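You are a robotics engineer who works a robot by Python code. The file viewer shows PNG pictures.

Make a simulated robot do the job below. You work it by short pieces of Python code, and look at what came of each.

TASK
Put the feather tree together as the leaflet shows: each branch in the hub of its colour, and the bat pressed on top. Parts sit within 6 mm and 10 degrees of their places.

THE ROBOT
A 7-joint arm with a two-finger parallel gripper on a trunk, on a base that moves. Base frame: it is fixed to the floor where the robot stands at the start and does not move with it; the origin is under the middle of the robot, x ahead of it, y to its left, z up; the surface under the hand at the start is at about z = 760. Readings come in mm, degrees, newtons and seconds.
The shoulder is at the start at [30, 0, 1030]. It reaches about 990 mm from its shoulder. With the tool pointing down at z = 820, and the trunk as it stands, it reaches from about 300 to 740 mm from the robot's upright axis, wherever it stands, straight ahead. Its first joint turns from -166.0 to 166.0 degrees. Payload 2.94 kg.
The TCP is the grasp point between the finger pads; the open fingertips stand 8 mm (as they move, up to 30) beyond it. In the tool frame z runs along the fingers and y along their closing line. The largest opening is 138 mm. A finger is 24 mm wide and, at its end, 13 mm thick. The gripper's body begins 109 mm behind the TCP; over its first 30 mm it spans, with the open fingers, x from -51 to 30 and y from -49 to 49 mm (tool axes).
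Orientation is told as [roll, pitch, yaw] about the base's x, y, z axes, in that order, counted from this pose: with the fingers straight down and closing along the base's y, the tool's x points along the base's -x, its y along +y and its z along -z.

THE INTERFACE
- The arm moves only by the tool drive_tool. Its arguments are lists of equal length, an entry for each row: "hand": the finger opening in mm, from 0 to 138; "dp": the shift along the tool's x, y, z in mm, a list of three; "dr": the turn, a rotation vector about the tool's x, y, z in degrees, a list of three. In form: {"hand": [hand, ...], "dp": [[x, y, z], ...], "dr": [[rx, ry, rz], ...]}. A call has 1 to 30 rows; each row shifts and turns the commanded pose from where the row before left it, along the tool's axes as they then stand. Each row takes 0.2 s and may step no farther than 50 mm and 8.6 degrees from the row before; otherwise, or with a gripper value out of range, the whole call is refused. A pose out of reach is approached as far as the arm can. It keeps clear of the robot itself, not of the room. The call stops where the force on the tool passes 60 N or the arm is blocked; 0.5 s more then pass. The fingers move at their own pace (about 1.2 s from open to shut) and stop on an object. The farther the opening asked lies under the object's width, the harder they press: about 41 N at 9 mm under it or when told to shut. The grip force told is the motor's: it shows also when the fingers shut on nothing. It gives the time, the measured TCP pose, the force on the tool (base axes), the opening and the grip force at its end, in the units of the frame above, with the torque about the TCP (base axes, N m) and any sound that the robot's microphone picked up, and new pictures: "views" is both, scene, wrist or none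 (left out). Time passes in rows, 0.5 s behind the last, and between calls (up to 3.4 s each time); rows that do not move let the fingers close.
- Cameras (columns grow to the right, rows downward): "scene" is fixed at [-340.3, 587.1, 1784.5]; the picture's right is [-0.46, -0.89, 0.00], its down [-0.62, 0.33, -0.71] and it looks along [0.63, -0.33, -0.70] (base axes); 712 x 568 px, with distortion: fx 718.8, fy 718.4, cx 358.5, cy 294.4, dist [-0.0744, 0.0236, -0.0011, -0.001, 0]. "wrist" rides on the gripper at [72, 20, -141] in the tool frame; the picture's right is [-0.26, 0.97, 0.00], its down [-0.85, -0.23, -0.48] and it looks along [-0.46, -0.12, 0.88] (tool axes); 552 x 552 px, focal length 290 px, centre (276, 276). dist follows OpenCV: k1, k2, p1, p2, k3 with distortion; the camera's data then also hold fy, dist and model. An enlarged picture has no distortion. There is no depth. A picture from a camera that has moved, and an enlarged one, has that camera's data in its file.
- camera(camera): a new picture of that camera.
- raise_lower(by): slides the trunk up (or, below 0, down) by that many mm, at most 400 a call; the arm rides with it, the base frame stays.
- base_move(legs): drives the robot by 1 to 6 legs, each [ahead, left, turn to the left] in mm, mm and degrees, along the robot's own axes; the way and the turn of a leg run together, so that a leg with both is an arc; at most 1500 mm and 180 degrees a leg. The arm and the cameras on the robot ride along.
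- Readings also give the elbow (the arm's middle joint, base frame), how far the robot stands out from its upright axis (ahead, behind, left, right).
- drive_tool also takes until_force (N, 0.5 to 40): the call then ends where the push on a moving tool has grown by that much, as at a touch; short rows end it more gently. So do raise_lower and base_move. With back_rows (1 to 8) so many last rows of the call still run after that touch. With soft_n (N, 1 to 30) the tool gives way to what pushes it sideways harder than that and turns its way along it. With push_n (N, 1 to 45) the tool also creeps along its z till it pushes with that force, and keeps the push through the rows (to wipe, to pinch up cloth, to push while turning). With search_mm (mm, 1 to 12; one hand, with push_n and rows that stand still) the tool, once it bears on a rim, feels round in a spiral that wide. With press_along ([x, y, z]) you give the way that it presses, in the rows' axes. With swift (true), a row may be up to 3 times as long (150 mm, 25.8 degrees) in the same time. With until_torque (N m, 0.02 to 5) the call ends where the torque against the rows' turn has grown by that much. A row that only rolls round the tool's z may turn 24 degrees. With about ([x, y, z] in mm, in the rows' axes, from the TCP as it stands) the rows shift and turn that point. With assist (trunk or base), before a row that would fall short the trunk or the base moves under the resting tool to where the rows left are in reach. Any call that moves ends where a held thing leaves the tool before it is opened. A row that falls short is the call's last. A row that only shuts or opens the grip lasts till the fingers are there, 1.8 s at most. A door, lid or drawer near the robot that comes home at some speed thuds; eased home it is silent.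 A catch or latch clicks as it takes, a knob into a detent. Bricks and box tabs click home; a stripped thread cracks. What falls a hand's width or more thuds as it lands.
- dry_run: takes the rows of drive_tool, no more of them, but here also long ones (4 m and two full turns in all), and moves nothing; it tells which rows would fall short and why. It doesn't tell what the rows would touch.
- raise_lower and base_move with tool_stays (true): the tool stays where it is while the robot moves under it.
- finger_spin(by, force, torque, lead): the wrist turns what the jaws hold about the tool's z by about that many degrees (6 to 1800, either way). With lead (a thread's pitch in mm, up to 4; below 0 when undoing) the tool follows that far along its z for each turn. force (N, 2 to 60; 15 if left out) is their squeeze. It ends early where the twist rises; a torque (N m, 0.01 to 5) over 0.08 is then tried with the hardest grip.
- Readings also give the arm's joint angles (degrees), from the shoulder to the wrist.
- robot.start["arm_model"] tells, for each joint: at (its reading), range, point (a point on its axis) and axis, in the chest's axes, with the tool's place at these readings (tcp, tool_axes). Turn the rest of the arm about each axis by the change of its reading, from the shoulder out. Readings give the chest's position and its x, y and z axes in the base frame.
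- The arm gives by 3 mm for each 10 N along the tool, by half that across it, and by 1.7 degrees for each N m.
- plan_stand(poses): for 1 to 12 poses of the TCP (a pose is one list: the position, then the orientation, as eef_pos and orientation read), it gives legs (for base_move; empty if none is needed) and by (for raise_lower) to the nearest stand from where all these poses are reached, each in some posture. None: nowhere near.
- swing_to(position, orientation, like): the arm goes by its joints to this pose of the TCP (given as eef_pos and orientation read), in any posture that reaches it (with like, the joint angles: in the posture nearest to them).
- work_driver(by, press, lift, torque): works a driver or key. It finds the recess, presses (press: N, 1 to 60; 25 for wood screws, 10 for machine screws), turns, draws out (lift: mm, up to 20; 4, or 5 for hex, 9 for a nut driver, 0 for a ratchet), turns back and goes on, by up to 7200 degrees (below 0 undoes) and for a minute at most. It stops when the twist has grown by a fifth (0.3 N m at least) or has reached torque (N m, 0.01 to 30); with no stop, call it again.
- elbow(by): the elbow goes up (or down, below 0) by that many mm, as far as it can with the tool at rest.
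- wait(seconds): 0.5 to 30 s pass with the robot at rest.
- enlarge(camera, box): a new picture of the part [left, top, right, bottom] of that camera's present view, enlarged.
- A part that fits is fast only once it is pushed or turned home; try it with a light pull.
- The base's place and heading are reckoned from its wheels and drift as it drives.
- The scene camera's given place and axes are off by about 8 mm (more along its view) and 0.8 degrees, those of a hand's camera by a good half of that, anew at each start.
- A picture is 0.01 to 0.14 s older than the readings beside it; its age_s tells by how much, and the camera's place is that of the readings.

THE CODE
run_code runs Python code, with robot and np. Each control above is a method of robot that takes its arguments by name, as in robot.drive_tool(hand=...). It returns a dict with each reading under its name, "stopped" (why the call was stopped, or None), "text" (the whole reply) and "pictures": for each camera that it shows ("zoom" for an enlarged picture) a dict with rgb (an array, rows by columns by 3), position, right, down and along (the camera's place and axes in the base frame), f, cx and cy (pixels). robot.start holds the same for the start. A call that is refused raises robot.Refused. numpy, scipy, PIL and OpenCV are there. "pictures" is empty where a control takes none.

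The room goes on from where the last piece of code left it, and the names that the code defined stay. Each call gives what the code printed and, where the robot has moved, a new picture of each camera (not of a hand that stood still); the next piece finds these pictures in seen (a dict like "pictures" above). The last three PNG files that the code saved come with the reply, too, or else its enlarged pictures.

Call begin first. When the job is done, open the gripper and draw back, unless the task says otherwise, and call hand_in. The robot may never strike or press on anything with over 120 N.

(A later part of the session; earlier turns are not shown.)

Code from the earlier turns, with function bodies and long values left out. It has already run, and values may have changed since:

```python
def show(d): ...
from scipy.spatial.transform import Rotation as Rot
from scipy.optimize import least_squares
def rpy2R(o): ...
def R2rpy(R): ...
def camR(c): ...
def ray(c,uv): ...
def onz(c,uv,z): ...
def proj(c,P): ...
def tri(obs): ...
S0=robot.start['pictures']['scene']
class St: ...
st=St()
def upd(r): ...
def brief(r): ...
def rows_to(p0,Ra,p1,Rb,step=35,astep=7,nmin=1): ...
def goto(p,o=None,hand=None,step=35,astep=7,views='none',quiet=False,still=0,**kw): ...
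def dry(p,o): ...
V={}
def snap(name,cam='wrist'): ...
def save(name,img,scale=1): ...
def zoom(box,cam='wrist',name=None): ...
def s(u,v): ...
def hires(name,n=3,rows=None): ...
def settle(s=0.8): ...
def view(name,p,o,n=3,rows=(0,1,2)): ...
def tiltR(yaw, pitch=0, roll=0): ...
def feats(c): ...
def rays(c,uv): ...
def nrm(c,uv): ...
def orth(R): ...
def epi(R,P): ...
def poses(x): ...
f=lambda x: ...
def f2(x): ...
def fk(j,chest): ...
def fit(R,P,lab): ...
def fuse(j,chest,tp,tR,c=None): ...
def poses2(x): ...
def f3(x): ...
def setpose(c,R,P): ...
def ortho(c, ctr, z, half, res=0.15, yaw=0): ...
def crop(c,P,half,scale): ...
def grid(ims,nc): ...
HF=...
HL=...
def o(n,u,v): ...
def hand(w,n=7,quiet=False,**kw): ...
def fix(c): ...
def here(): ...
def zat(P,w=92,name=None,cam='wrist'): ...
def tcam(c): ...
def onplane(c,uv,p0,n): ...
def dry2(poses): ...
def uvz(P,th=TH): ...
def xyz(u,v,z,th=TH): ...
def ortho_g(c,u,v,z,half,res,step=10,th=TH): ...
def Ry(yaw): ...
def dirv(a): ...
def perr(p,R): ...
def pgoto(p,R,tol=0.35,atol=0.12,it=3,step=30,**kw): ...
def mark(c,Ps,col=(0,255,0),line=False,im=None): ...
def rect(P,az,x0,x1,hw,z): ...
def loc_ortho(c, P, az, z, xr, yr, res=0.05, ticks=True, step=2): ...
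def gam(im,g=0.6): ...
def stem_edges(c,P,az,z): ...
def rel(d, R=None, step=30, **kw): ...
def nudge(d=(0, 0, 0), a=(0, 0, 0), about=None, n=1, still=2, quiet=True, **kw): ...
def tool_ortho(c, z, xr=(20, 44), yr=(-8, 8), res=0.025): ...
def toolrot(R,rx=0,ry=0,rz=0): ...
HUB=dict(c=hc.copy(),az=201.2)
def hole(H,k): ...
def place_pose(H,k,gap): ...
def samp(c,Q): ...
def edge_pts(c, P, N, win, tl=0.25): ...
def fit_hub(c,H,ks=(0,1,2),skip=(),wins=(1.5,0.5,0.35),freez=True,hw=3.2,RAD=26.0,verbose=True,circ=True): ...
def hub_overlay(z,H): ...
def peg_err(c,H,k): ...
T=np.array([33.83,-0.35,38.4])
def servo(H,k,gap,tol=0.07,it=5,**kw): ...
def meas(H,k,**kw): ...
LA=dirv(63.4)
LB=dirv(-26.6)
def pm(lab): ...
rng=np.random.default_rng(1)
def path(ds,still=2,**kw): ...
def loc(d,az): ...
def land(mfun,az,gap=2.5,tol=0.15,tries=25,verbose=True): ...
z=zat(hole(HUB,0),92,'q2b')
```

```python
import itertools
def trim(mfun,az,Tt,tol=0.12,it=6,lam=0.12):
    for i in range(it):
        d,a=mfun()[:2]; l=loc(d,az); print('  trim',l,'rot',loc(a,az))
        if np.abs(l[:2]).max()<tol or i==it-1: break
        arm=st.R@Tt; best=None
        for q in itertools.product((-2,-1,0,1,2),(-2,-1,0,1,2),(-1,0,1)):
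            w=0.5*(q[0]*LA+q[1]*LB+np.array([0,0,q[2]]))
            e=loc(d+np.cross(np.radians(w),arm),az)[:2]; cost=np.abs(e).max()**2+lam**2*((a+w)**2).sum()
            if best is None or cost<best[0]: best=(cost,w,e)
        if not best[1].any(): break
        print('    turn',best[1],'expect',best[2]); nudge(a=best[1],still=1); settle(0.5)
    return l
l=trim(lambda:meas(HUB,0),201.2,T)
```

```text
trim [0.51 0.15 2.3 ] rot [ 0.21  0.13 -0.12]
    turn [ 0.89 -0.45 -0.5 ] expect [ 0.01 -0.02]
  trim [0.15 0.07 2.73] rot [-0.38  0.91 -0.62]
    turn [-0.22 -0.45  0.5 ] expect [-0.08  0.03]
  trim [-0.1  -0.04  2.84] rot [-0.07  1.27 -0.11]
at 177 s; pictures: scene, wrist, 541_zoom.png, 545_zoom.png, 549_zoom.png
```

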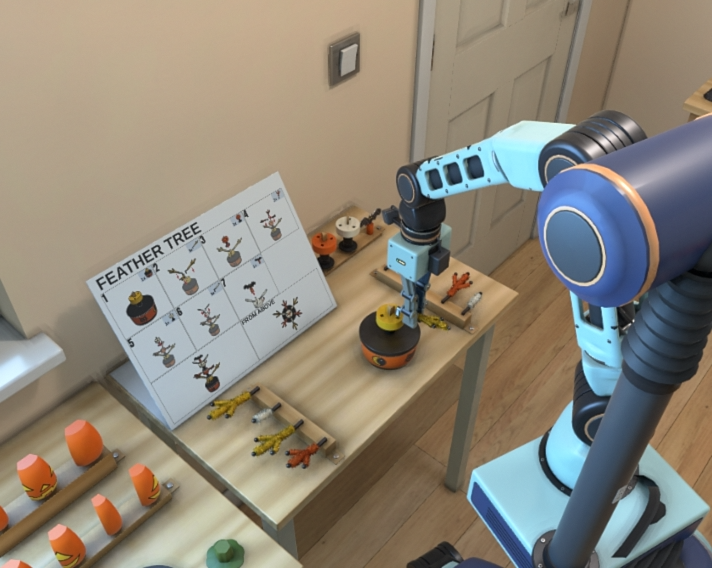

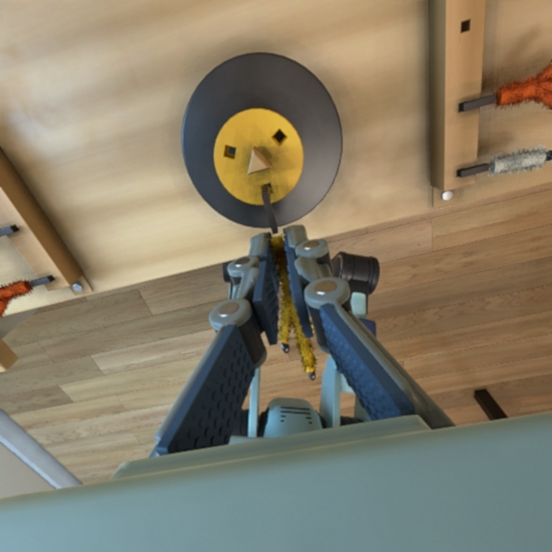

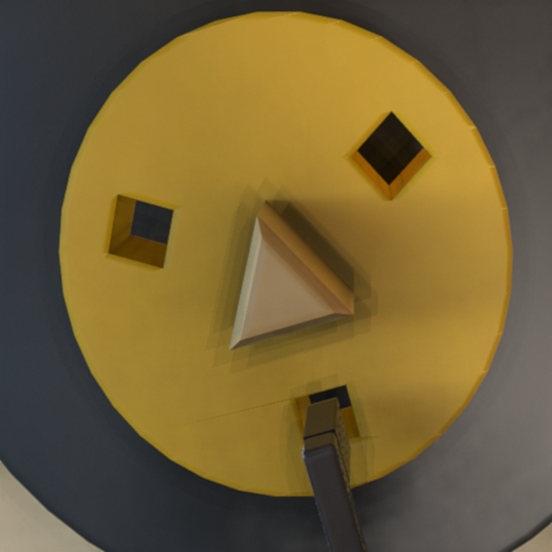

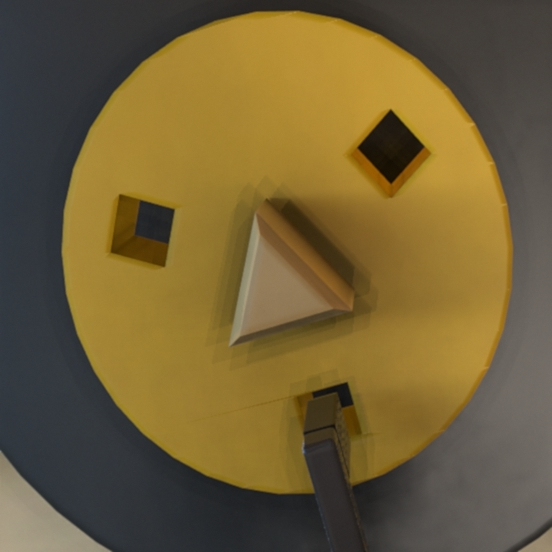

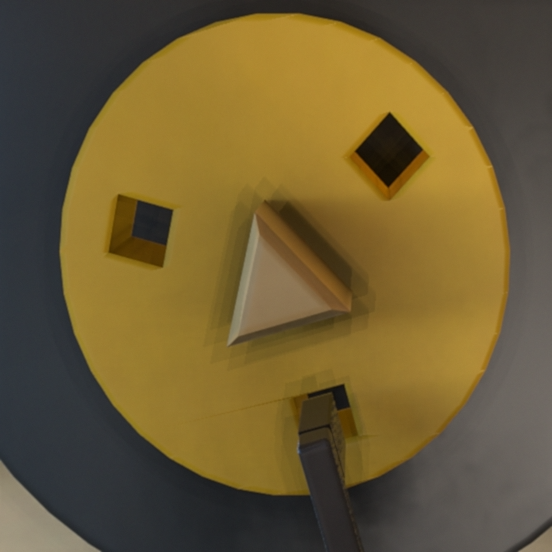

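```python
def mforce(s=0.8):
    r=settle(s); 
    return np.array(r['mean force'])
def stepdown(mfun,az,n,dz=1.0,fmax=2.0):
    for i in range(n):
        nudge((0,0,-dz),still=0); Fm=mforce(); d,a=mfun()[:2]; l=loc(d,az)
        print('  down',l,'rot',loc(a,az),'F',loc(Fm,az),'gf',st.last['gripper_force'])
        if np.linalg.norm(Fm)>fmax: break
    return l,Fm
stepdown(lambda:meas(HUB,0),201.2,5)
z=zat(hole(HUB,0),92,'q2b'); save('a1',tool_ortho(z,38.4,yr=(-6,6)))
z=zat(HUB['c']+[-10,0,20],80,cam='scene'); save('a2',z['rgb'],1.3)
```

```text
down [-0.07 -0.04  1.8 ] rot [-0.09  1.21 -0.13] F [-0.02  0.02 -0.27] gf 8.3
  down [-0.08 -0.03  0.81] rot [-0.08  1.22 -0.13] F [-0.03 -0.22 -0.01] gf 8.7
  down [-0.08  0.01 -0.11] rot [-0.04  1.2  -0.13] F [ 0.12 -0.08  0.14] gf 8.1
  down [-0.09  0.01 -1.09] rot [-0.06  1.21 -0.12] F [ 0.07 -0.03  0.21] gf 8.6
  down [-0.09  0.   -2.29] rot [-0.07  1.17 -0.13] F [0.05 0.13 0.03] gf 8.6
at 183 s; pictures: scene, wrist, a1.png, a2.png
```

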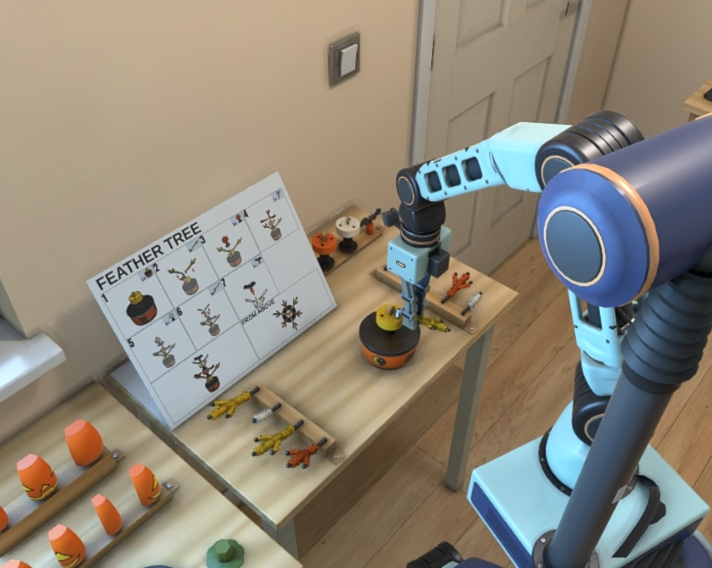

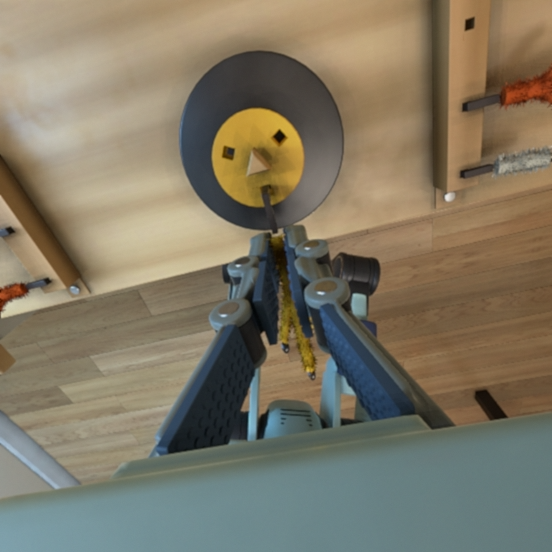

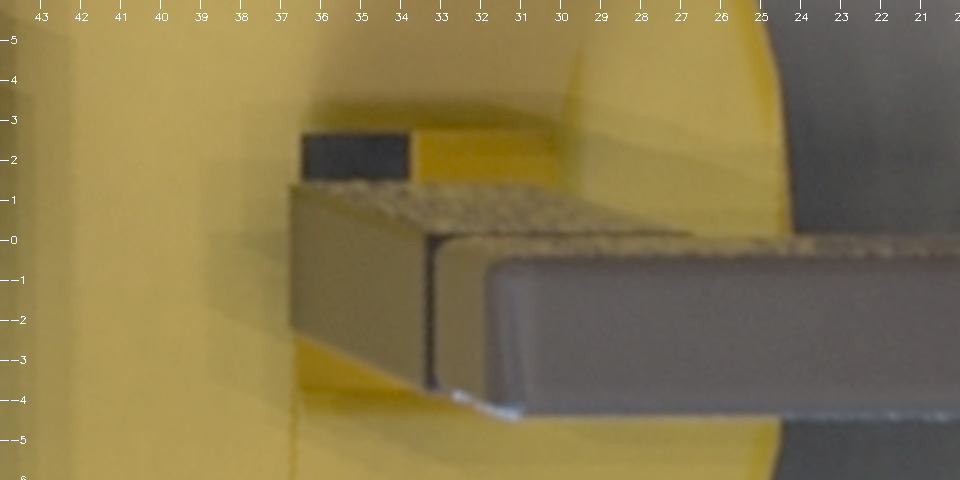

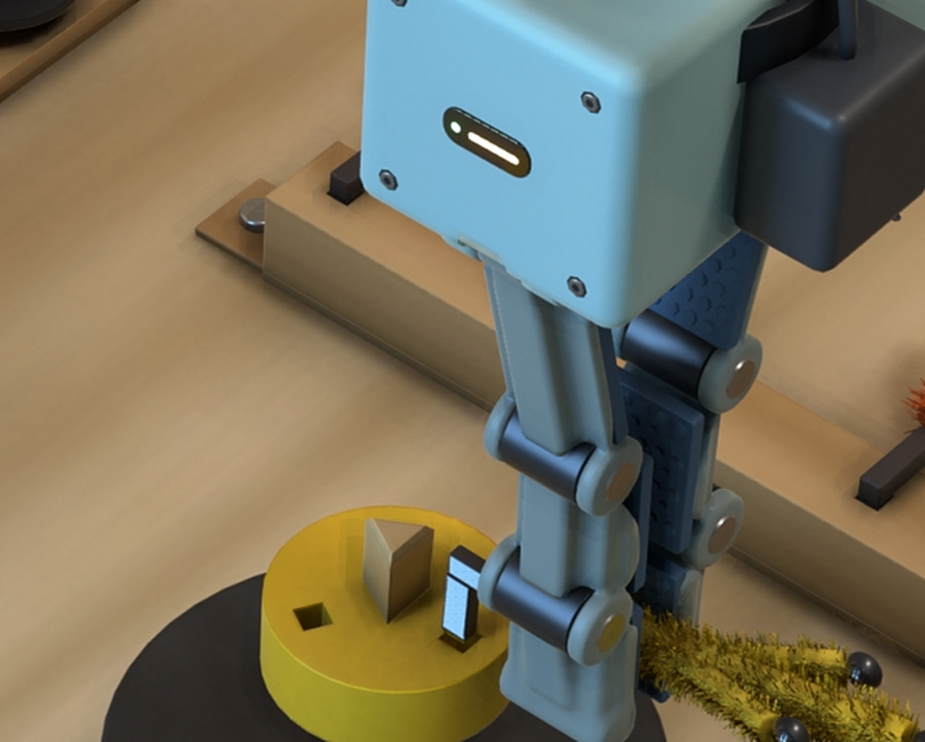

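```python
sc=zat(HUB['c']+[-10,0,5],80,cam='scene')
d,a,G=meas(HUB,0); w=V['sv']
def align_scene(sc,H):
    # shift the scene picture's centre so the hub model fits
    G=fit_hub(sc,H,freez=False,wins=(3,1,0.5),circ=False)
    return G
print(proj(sc,[hole(G,k) for k in range(3)]))
u0,v0=proj(sc,hole(G,0))[0]
cr=crop(sc,hole(G,0),70,6); save('a1',cr['rgb']); print(proj(cr,hole(G,0)))
save('a2',hub_overlay(sc,G),1.3)
# rack height from calibrated views
save('a3',grid([crop(V[n],xyz(609,-213,785),40,5)['rgb'] for n in ['h6','h7','h8','h4']],2))
```

```text
[[386.89 307.51]
 [345.83 231.1 ]
 [272.82 291.39]]
[[425.32 423.05]]
at 183 s; pictures: a1.png, a2.png, a3.png
```

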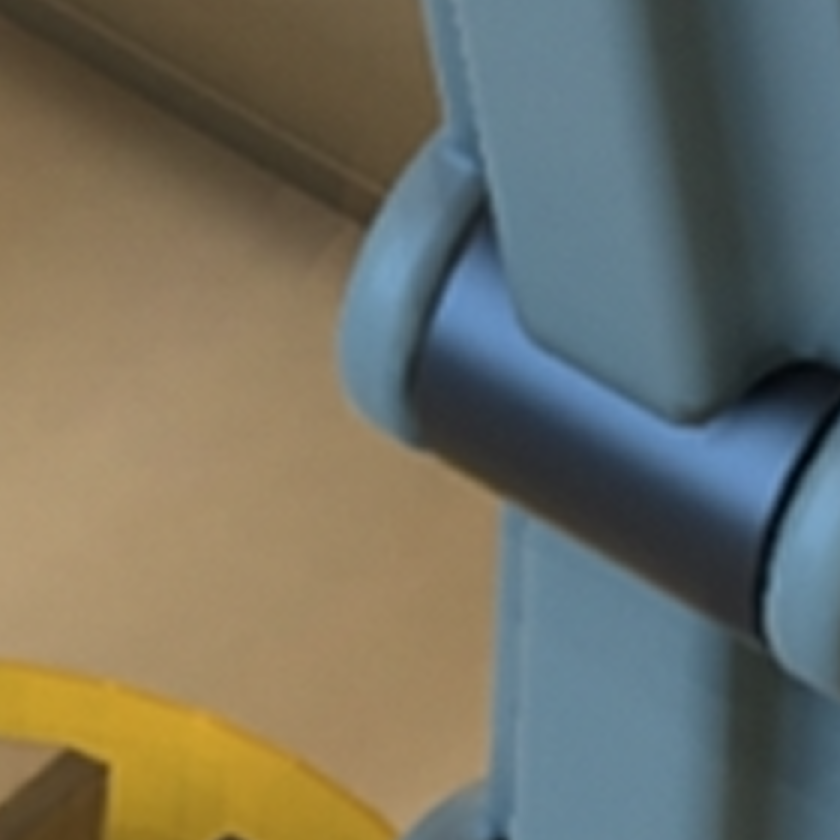

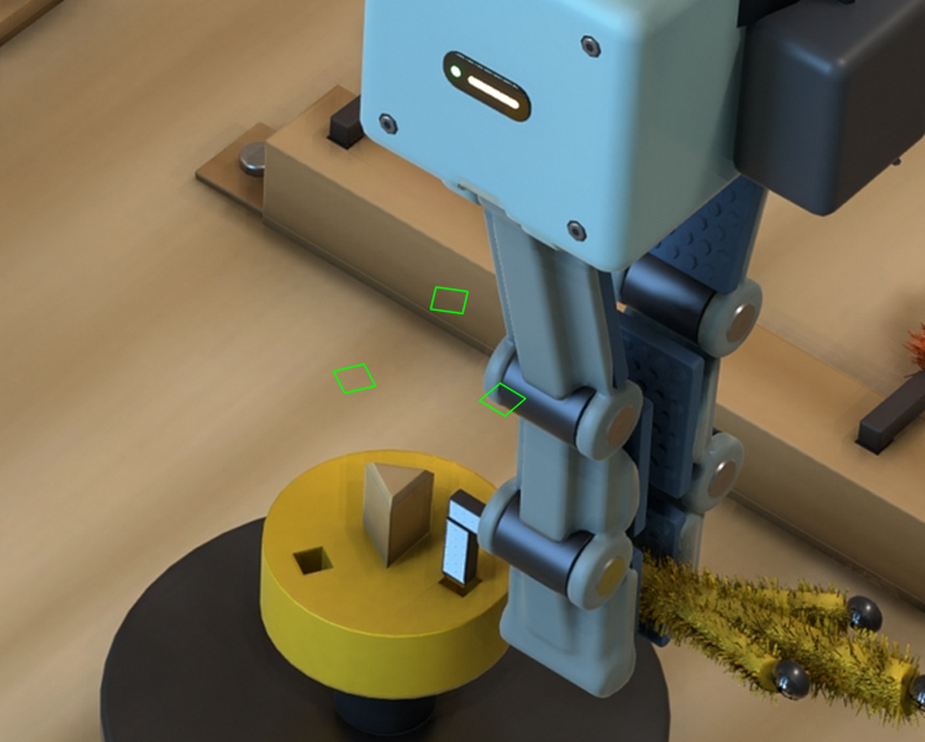

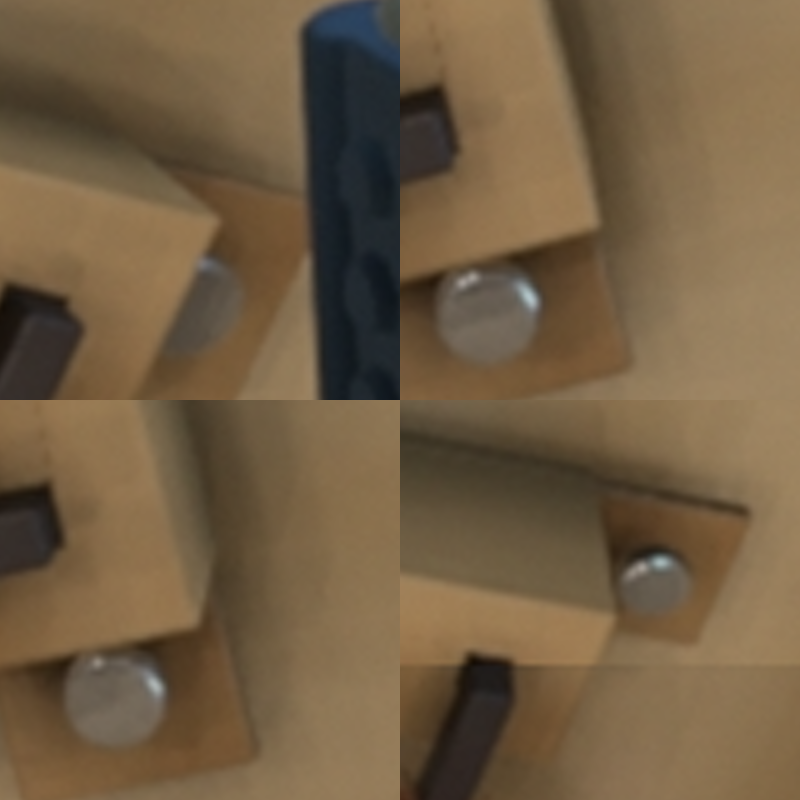

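```python
C={n:crop(V[n],xyz(609,-213,785),40,5) for n in ['h6','h7','h8','h4']}
print('rack corner',tri([(C['h6'],(220,218)),(C['h7'],(199,228)),(C['h8'],(200,226)),(C['h4'],(218,216))]))
# start zooms: boxes [300,190,500,390] and [190,350,350,490]; retake to get their camera data
zA=zoom([300,190,500,390],'scene'); zB=zoom([190,350,350,490],'scene')
obs=[(zA,(558,264),[505.47,-121.74,805.9]),(zA,(513,240),[541.04,-108.17,805.58]),(zA,(548,239),[529.07,-130.2,807.58]),
(zA,(514,217),[558.47,-120.21,809.65]),(zA,(473,194),[593.84,-106.57,809.95]),(zA,(513,187),[584.13,-134.75,813.27]),
(zA,(348.5,364.5),HF[0]),(zA,(305,358.5),HL[0]),
(zB,(496,471),[267.61,362.46,804.88]),(zB,(428,418),[303.31,375.85,805.15]),(zB,(432,468),[279.62,384.29,806.53]),(zB,(367,416),[312.74,398.3,809.2]),(zB,(302,363),[348.33,411.8,808.85]),
(sc,(313/1.3,560/1.3),HL[0]),(sc,(461/1.3,581/1.3),HF[0])]
SR0=orth(camR(S0).T);SP0=S0['position'].copy()
def scam(c,x):
    d=dict(c); d['position']=SP0+x[:3]; d['right'],d['down'],d['along']=(SR0@Rot.from_rotvec(x[3:],degrees=True).as_matrix()).T; return d
def f(x): return np.r_[np.concatenate([(proj(scam(c,x),P)[0]-uv)*1300/c['f'] for c,uv,P in obs])/0.4,x[:3]/10]
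s=least_squares(f,np.zeros(6),loss='soft_l1'); SX=s.x; print(SX,s.fun[:-3]*.4)
S1=scam(S0,SX)
def zs(P,w=80):
    u,v=proj(S1,P)[0]; return scam(zoom([u-w*.625,v-w/2,u+w*.625,v+w/2],'scene'),SX)
sc=zs(HUB['c']); cr=crop(sc,hole(HUB,0),70,6); save('a1',cr['rgb']); save('a2',hub_overlay(sc,HUB),1.3); print(proj(cr,hole(HUB,0)))
```

```text
rack corner (array([646.74,  19.42, 785.79]), [0.04, 0.16, 0.19, 0.09])
[ 6.81  3.46 16.83  0.9   0.58 -0.07] [-0.74 -0.12  0.35  0.27  0.23 -0.1   0.45  0.03 -0.04  0.15 -0.34  0.02  0.3  -0.19 -0.83 -0.47 -0.31  0.39  0.05 -0.46  0.23  0.18 -0.08 -0.2   0.14  0.15
  0.04  0.09 -0.1   0.08]
[[424.93 420.44]]
at 183 s; pictures: a1.png, a2.png
```

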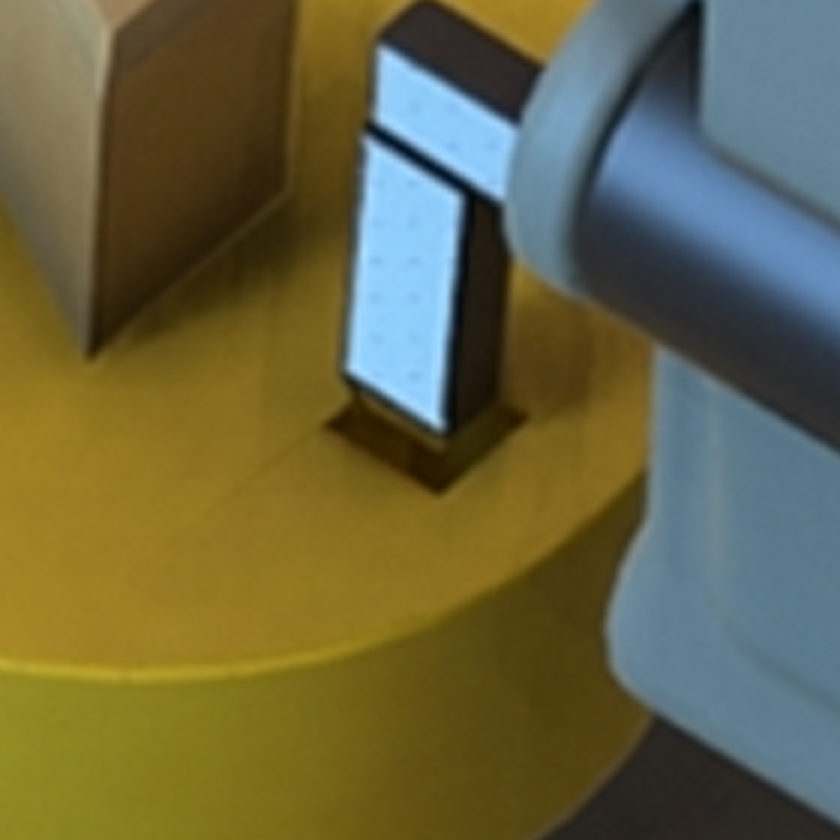

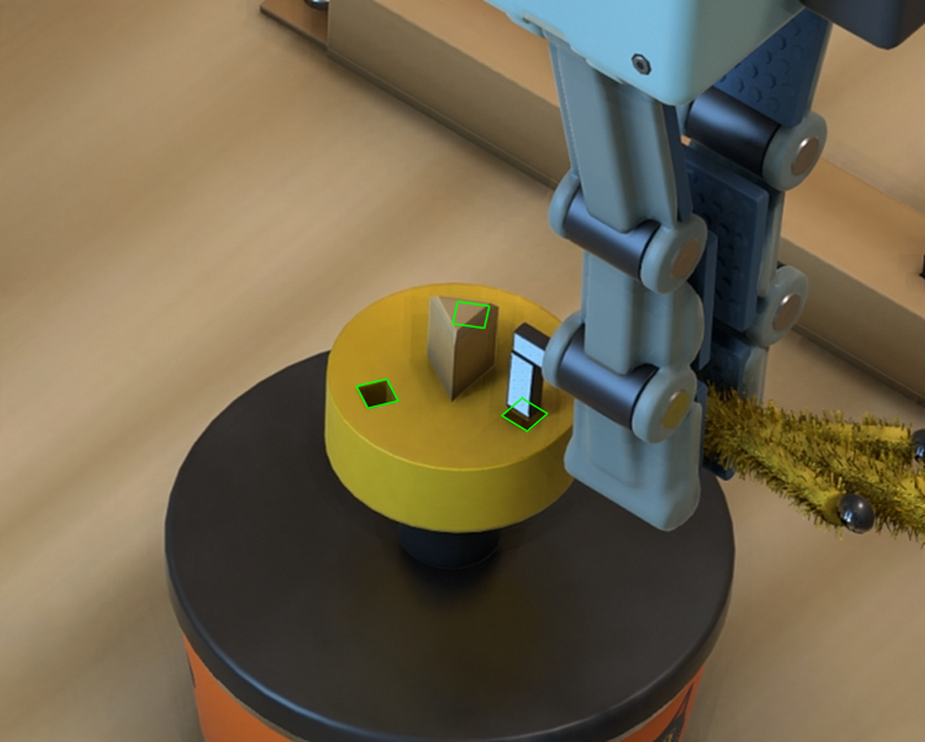

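```python
d,a,G=meas(HUB,0); w=V['q2b']; w=zat(hole(HUB,0),92,'q2b')
cr2=dict(cr); e=np.array([428,421])-proj(cr,hole(G,0))[0]; cr2['cx']+=e[0];cr2['cy']+=e[1]
def tool_uv(w,x,y,z): return proj(tcam(w),[x,y,z])[0]
for n,uvw,uvs in [('tip',tool_uv(w,36.78,-2.28,38.4),(342,380)),('joint',tool_uv(w,33.35,-3.72,38.4),(364,133))]:
    P,res=tri([(w,uvw),(cr2,uvs)]); print(n,w['tR'].T@(P-w['tp']),res,loc(P-hole(G,0),201.2))
print(proj(cr2,hole(G,0)+dirv(201.2))-proj(cr2,hole(G,0)),proj(cr2,hole(G,0)+dirv(291.2))-proj(cr2,hole(G,0)),proj(cr2,hole(G,0)+[0,0,1])-proj(cr2,hole(G,0)))
print(R2rpy(w['tR']))
```

```text
tip [37.36 -1.9  34.93] [0.06, 0.06] [-3.63 -1.53  1.22]
joint [37.04 -1.77 19.89] [0.01, 0.01] [-3.34 -1.38 16.25]
[[18.3  11.08]] [[ 14.62 -12.57]] [[  1.08 -16.38]]
[  -0.07   -0.13 -159.02]
at 183 s; pictures: 582_zoom.png, 584_zoom.png
```

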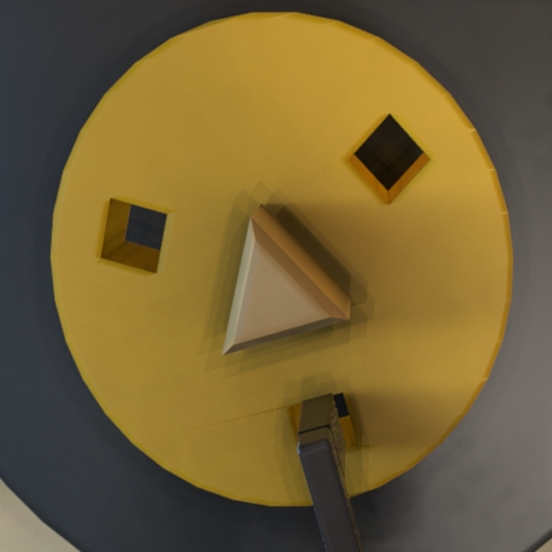

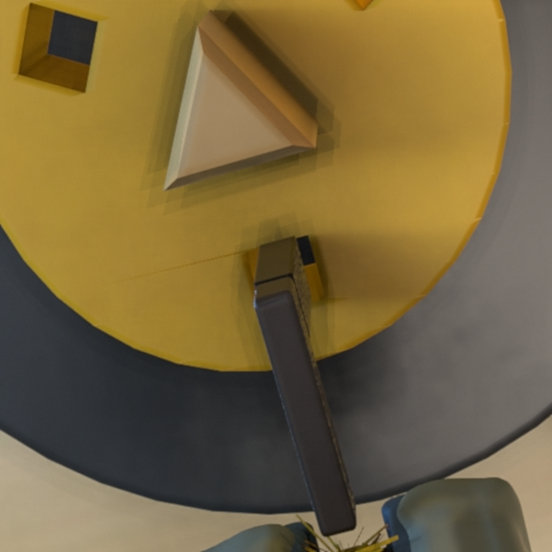

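```python
T=np.array([34.38,-0.1,34.9]); PIT=-1.25
nudge((0,0,1),still=0);settle(0.5);nudge((0,0,1),still=0);settle(0.5)
mf=lambda:meas(HUB,0)
l=trim(mf,201.2,T)
```

```text
trim [ 0.27 -0.08  2.74] rot [-0.03  1.17 -0.11]
    turn [ 0.45 -0.22 -0.5 ] expect [0.04 0.02]
  trim [-0.56  0.85  3.09] rot [-0.38  1.58 -0.63]
    turn [0.45 0.89 0.5 ] expect [-0.15  0.1 ]
  trim [-0.25  0.16  3.34] rot [-1.13  0.89 -0.12]
    turn [-0.45  0.22  0.5 ] expect [-0.02  0.07]
  trim [-0.08  0.    3.05] rot [-0.8   0.48  0.37]
at 188 s; pictures: scene, wrist, 594_zoom.png, 598_zoom.png, 602_zoom.png
```

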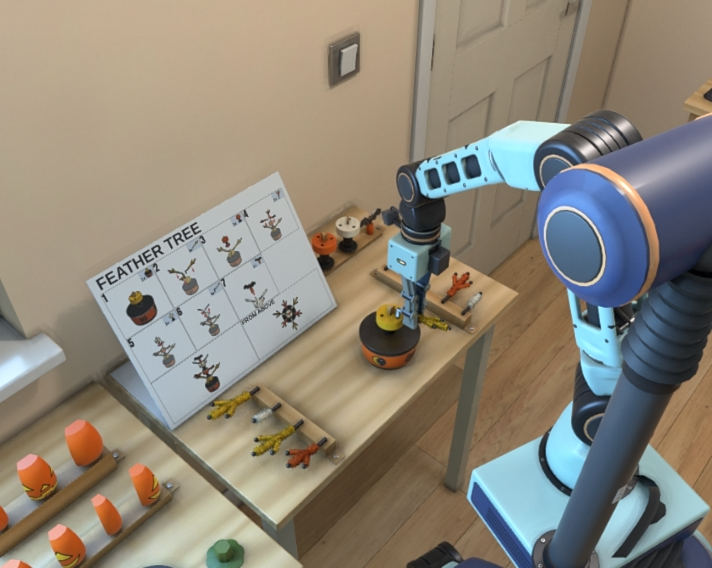

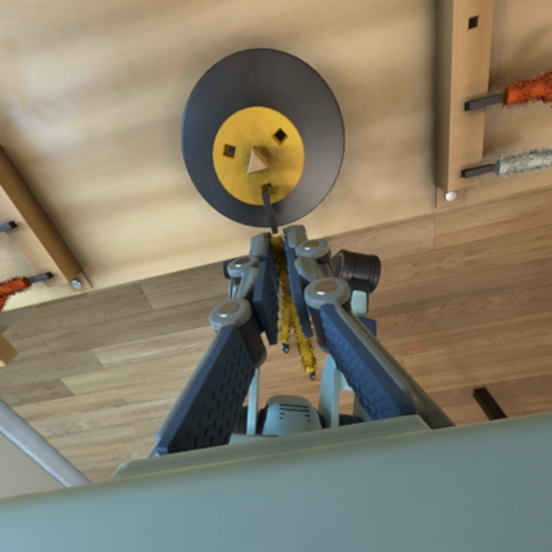

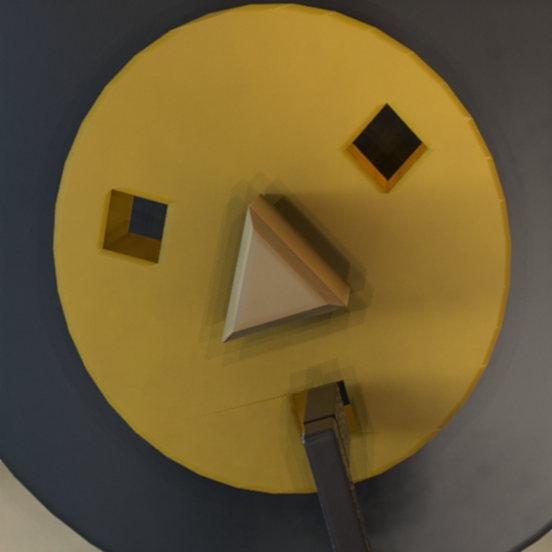

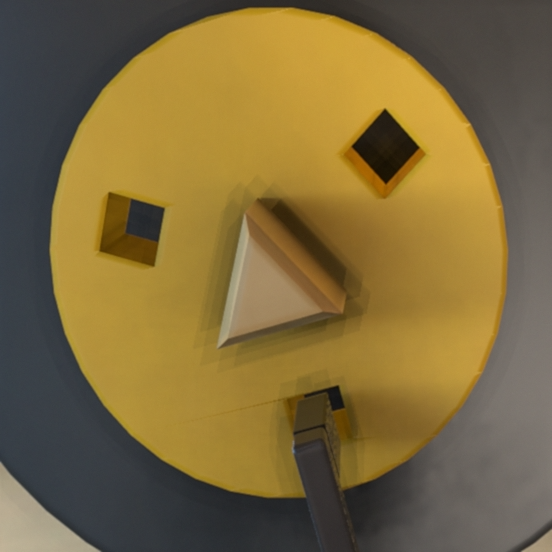

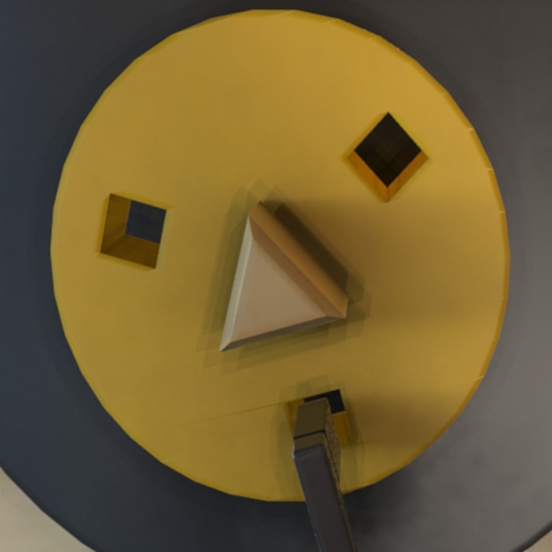

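```python
def stepdown(mfun,az,zend,dz=1.0,fmax=2.0,guard=0.3,nmax=25):
    for i in range(nmax):
        nudge((0,0,-dz),still=0); Fm=mforce(); d,a=mfun()[:2]; l=loc(d,az)
        print('  down',l,'rot',loc(a,az),'F',loc(Fm,az),'gf',st.last['gripper_force'])
        if np.linalg.norm(Fm)>fmax: return 'force',l
        if l[2]>-1.2 and np.abs(l[:2]).max()>guard: return 'drift',l
        if l[2]<=zend: return 'ok',l
    return 'n',l
print(stepdown(mf,201.2,-2.5))
z=zat(hole(HUB,0),92,'q2b'); save('a1',tool_ortho(z,34.9,yr=(-6,6)))
save('a2',crop(zs(HUB['c']),hole(HUB,0),100,4)['rgb'])
```

```text
down [-0.8  -0.65  1.99] rot [-0.79  0.5   0.35] F [-0.13 -0.19 -0.12] gf 8.1
('drift', array([-0.8 , -0.65,  1.99]))
at 189 s; pictures: scene, wrist, a1.png, a2.png
```

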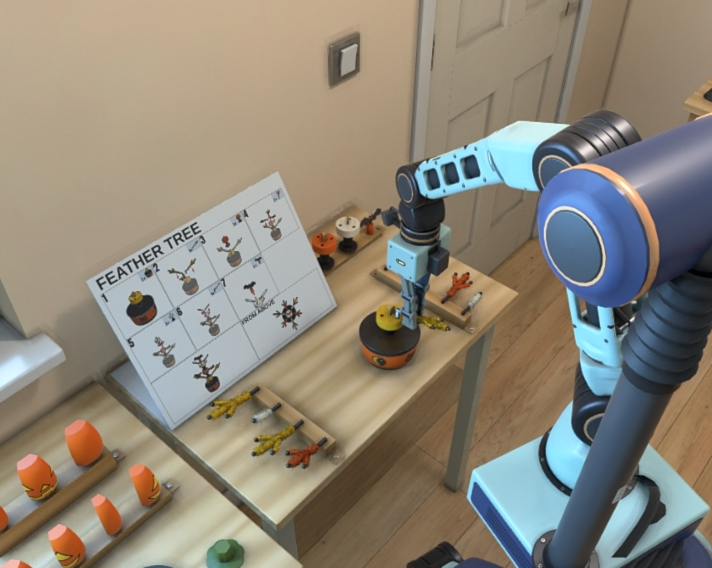

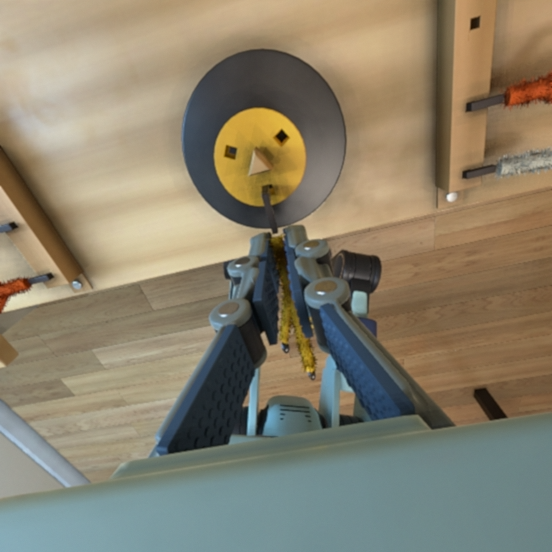

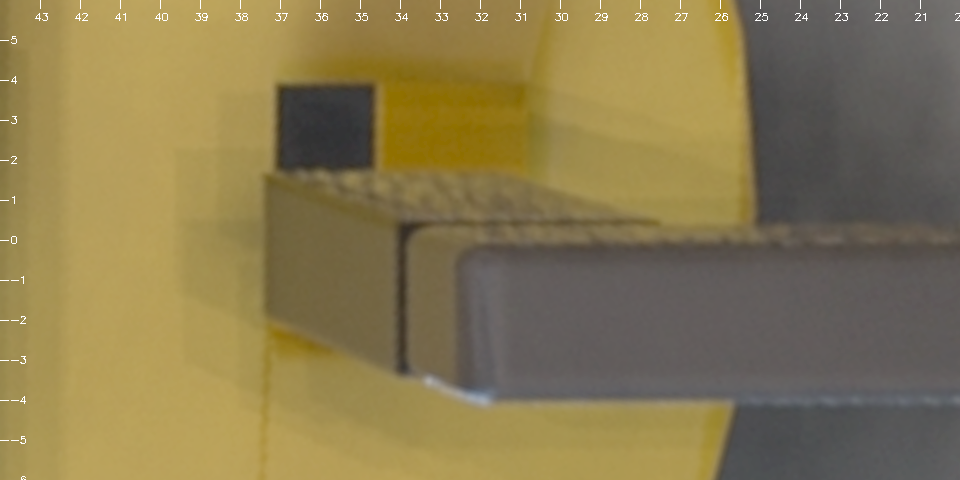

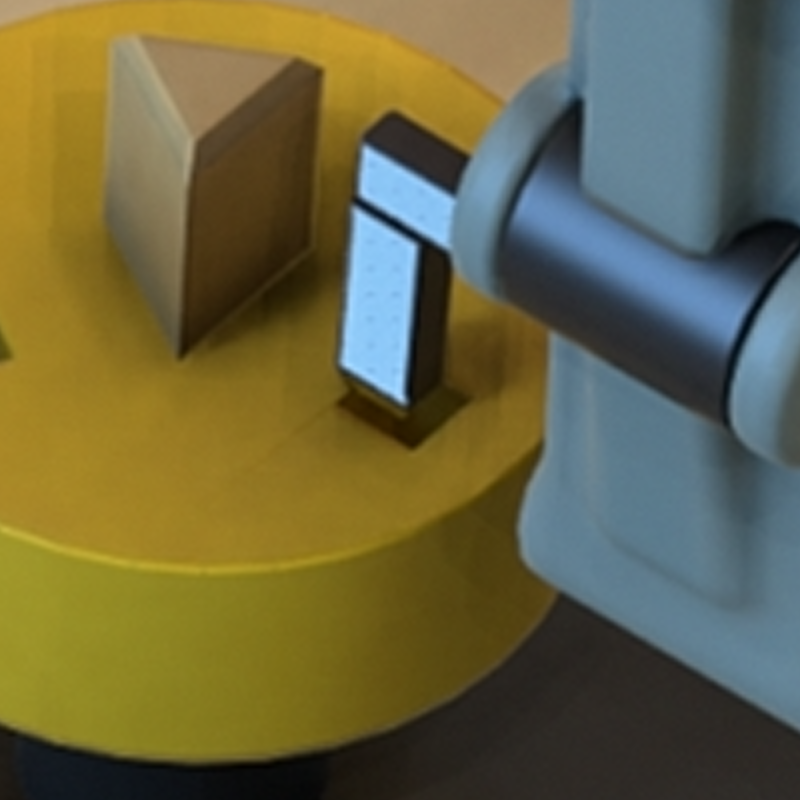

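```python
nudge(0.6*(dirv(201.2)*0.72+dirv(291.2)*0.65),still=1);settle(0.5); d,a,G=mf(); print(loc(d,201.2))
print(stepdown(mf,201.2,-2.5,guard=0.6))
z=zat(hole(HUB,0),92,'q2b'); save('a1',tool_ortho(z,34.9,yr=(-6,6)))
save('a2',crop(zs(HUB['c']),hole(HUB,0),100,4)['rgb'])
```

```text
[-0.04  0.04  2.01]
  down [-0.12  0.06  1.52] rot [-0.78  0.49  0.37] F [-0.07 -0.15 -0.09] gf 8.1
  down [ 0.55 -0.69  0.44] rot [-0.79  0.5   0.35] F [-0.08  0.09 -0.1 ] gf 8.1
('drift', array([ 0.55, -0.69,  0.44]))
at 193 s; pictures: scene, wrist, a1.png, a2.png
```

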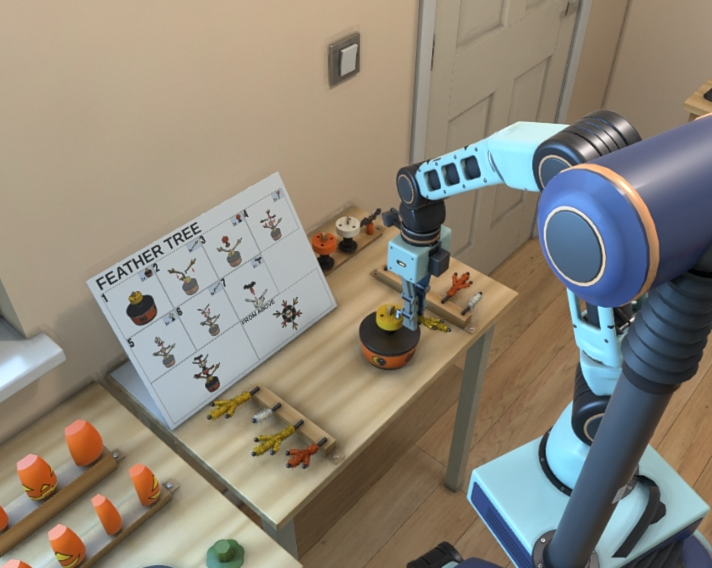

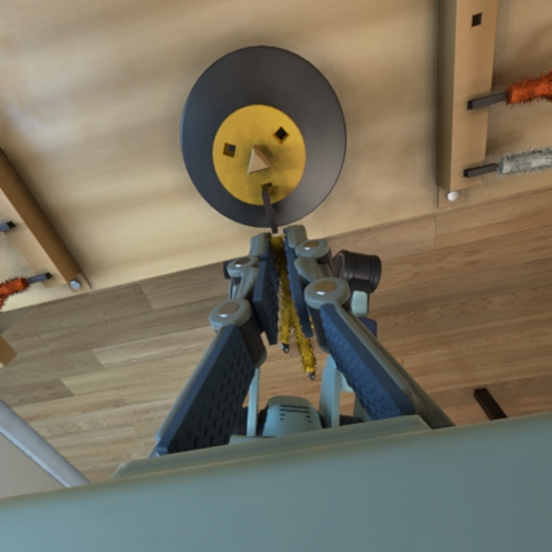

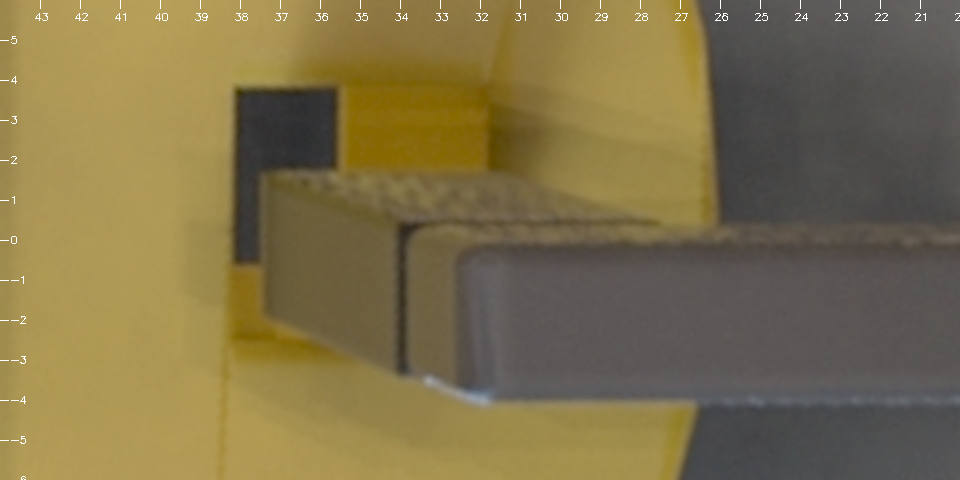

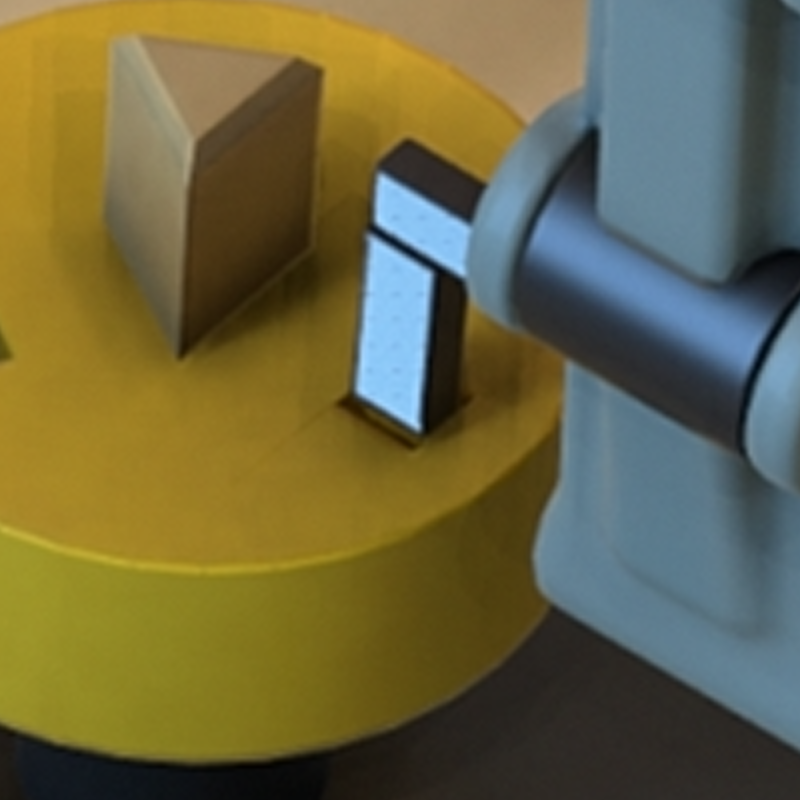

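```python
nudge(0.45*(-dirv(201.2)*0.67+dirv(291.2)*0.75),still=1);settle(0.5); d,a,G=mf(); print(loc(d,201.2))
print(stepdown(mf,201.2,-8,guard=1.0,fmax=3))
z=zat(hole(HUB,0),92,'q2b'); save('a1',tool_ortho(z,27,yr=(-6,6)))
save('a2',crop(zs(HUB['c']),hole(HUB,0),100,4)['rgb'])
```

```text
[-0.1   0.09  0.52]
  down [-0.08 -1.35 -0.67] rot [-0.8   0.55  0.37] F [0.23 0.17 0.06] gf 8.4
('drift', array([-0.08, -1.35, -0.67]))
at 195 s; pictures: scene, wrist, a1.png, a2.png
```

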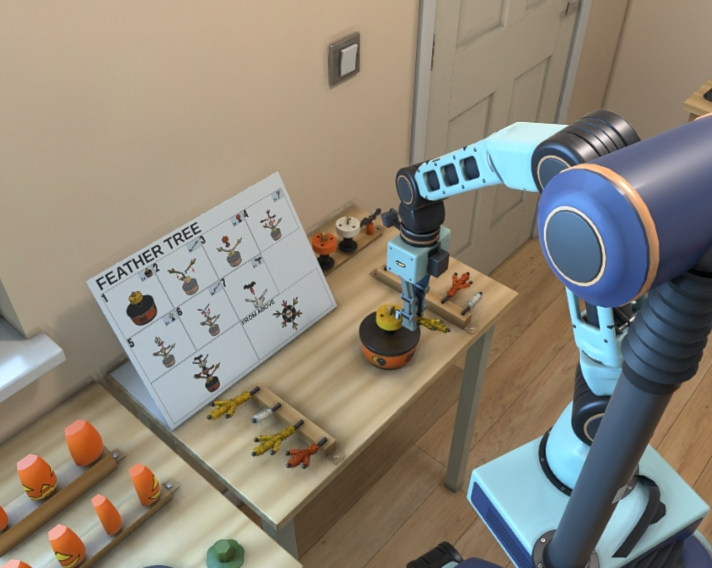

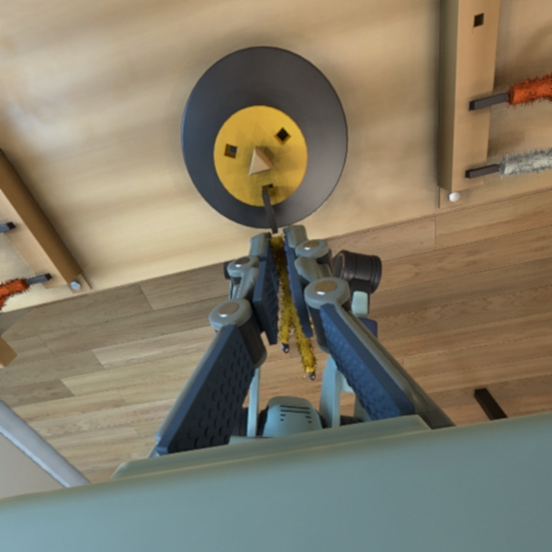

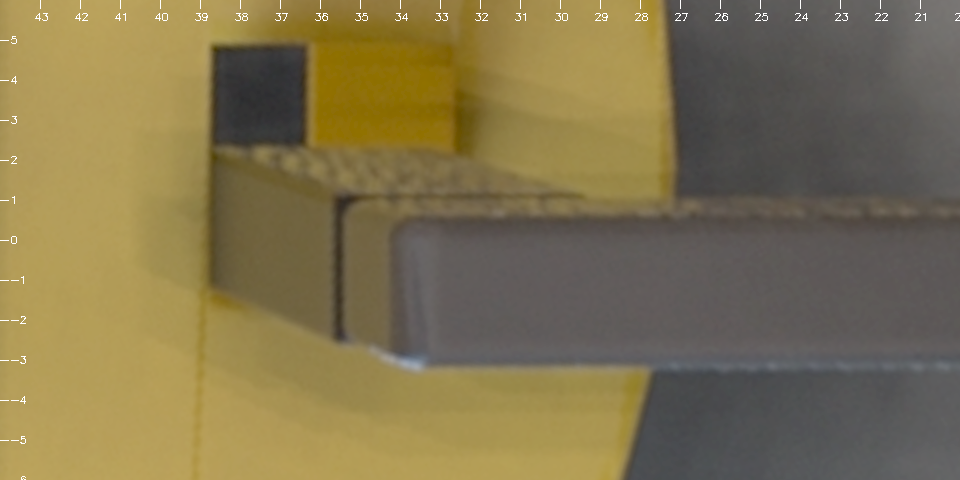

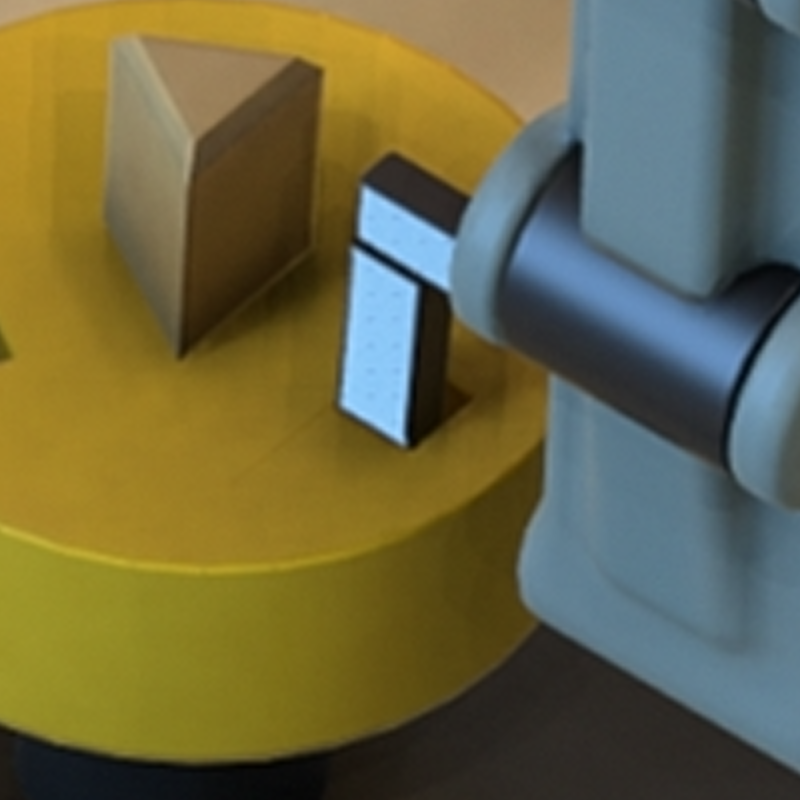

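```python
def insert(mfun,az,zend,dz=1.0,fmax=2.5,gain=0.35,nmax=25,d=None):
    if d is None: d=mfun()[0]
    for i in range(nmax):
        s_=min(dz,max(0.6,d[2]-zend))
        nudge((-gain*d[0],-gain*d[1],-s_),still=0); Fm=mforce(); d,a=mfun()[:2]; l=loc(d,az)
        print('  down',l,'rot',loc(a,az),'F',loc(Fm,az),'gf',st.last['gripper_force'])
        if np.linalg.norm(Fm)>fmax: return 'force',l
        if l[2]<=zend+0.3: return 'ok',l
    return 'n',l
nudge(0.6*dirv(291.2),still=1);settle(0.5)
print(insert(mf,201.2,-9))
z=zat(hole(HUB,0),92,'q2b'); save('a1',tool_ortho(z,27,yr=(-6,6)))
save('a2',crop(zs(HUB['c']),hole(HUB,0),100,4)['rgb'])
```

```text
down [-0.09 -0.18 -2.26] rot [-0.82  0.49  0.36] F [ 1.37 -0.66  0.18] gf 8.3
  down [-0.07 -0.13 -3.26] rot [-0.77  0.51  0.34] F [ 0.34 -0.06 -0.17] gf 8.0
  down [-0.08  0.26 -3.95] rot [-0.81  0.56  0.35] F [ 0.5  -0.16 -0.27] gf 8.4
  down [-0.07  0.25 -4.94] rot [-0.83  0.53  0.34] F [ 0.33  0.02 -0.14] gf 8.1
  down [-0.07  0.25 -4.95] rot [-0.83  0.53  0.36] F [0.31 0.15 0.04] gf 8.4
  down [ 0.26  0.08 -6.34] rot [-0.76  0.68  0.3 ] F [-1.92  0.63  0.14] gf 8.9
  down [ 0.26  0.26 -7.05] rot [-0.84  0.71  0.4 ] F [-2.59 -0.51  0.9 ] gf 8.0
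('force', array([ 0.26,  0.26, -7.05]))
at 206 s; pictures: scene, wrist, a1.png, a2.png
```

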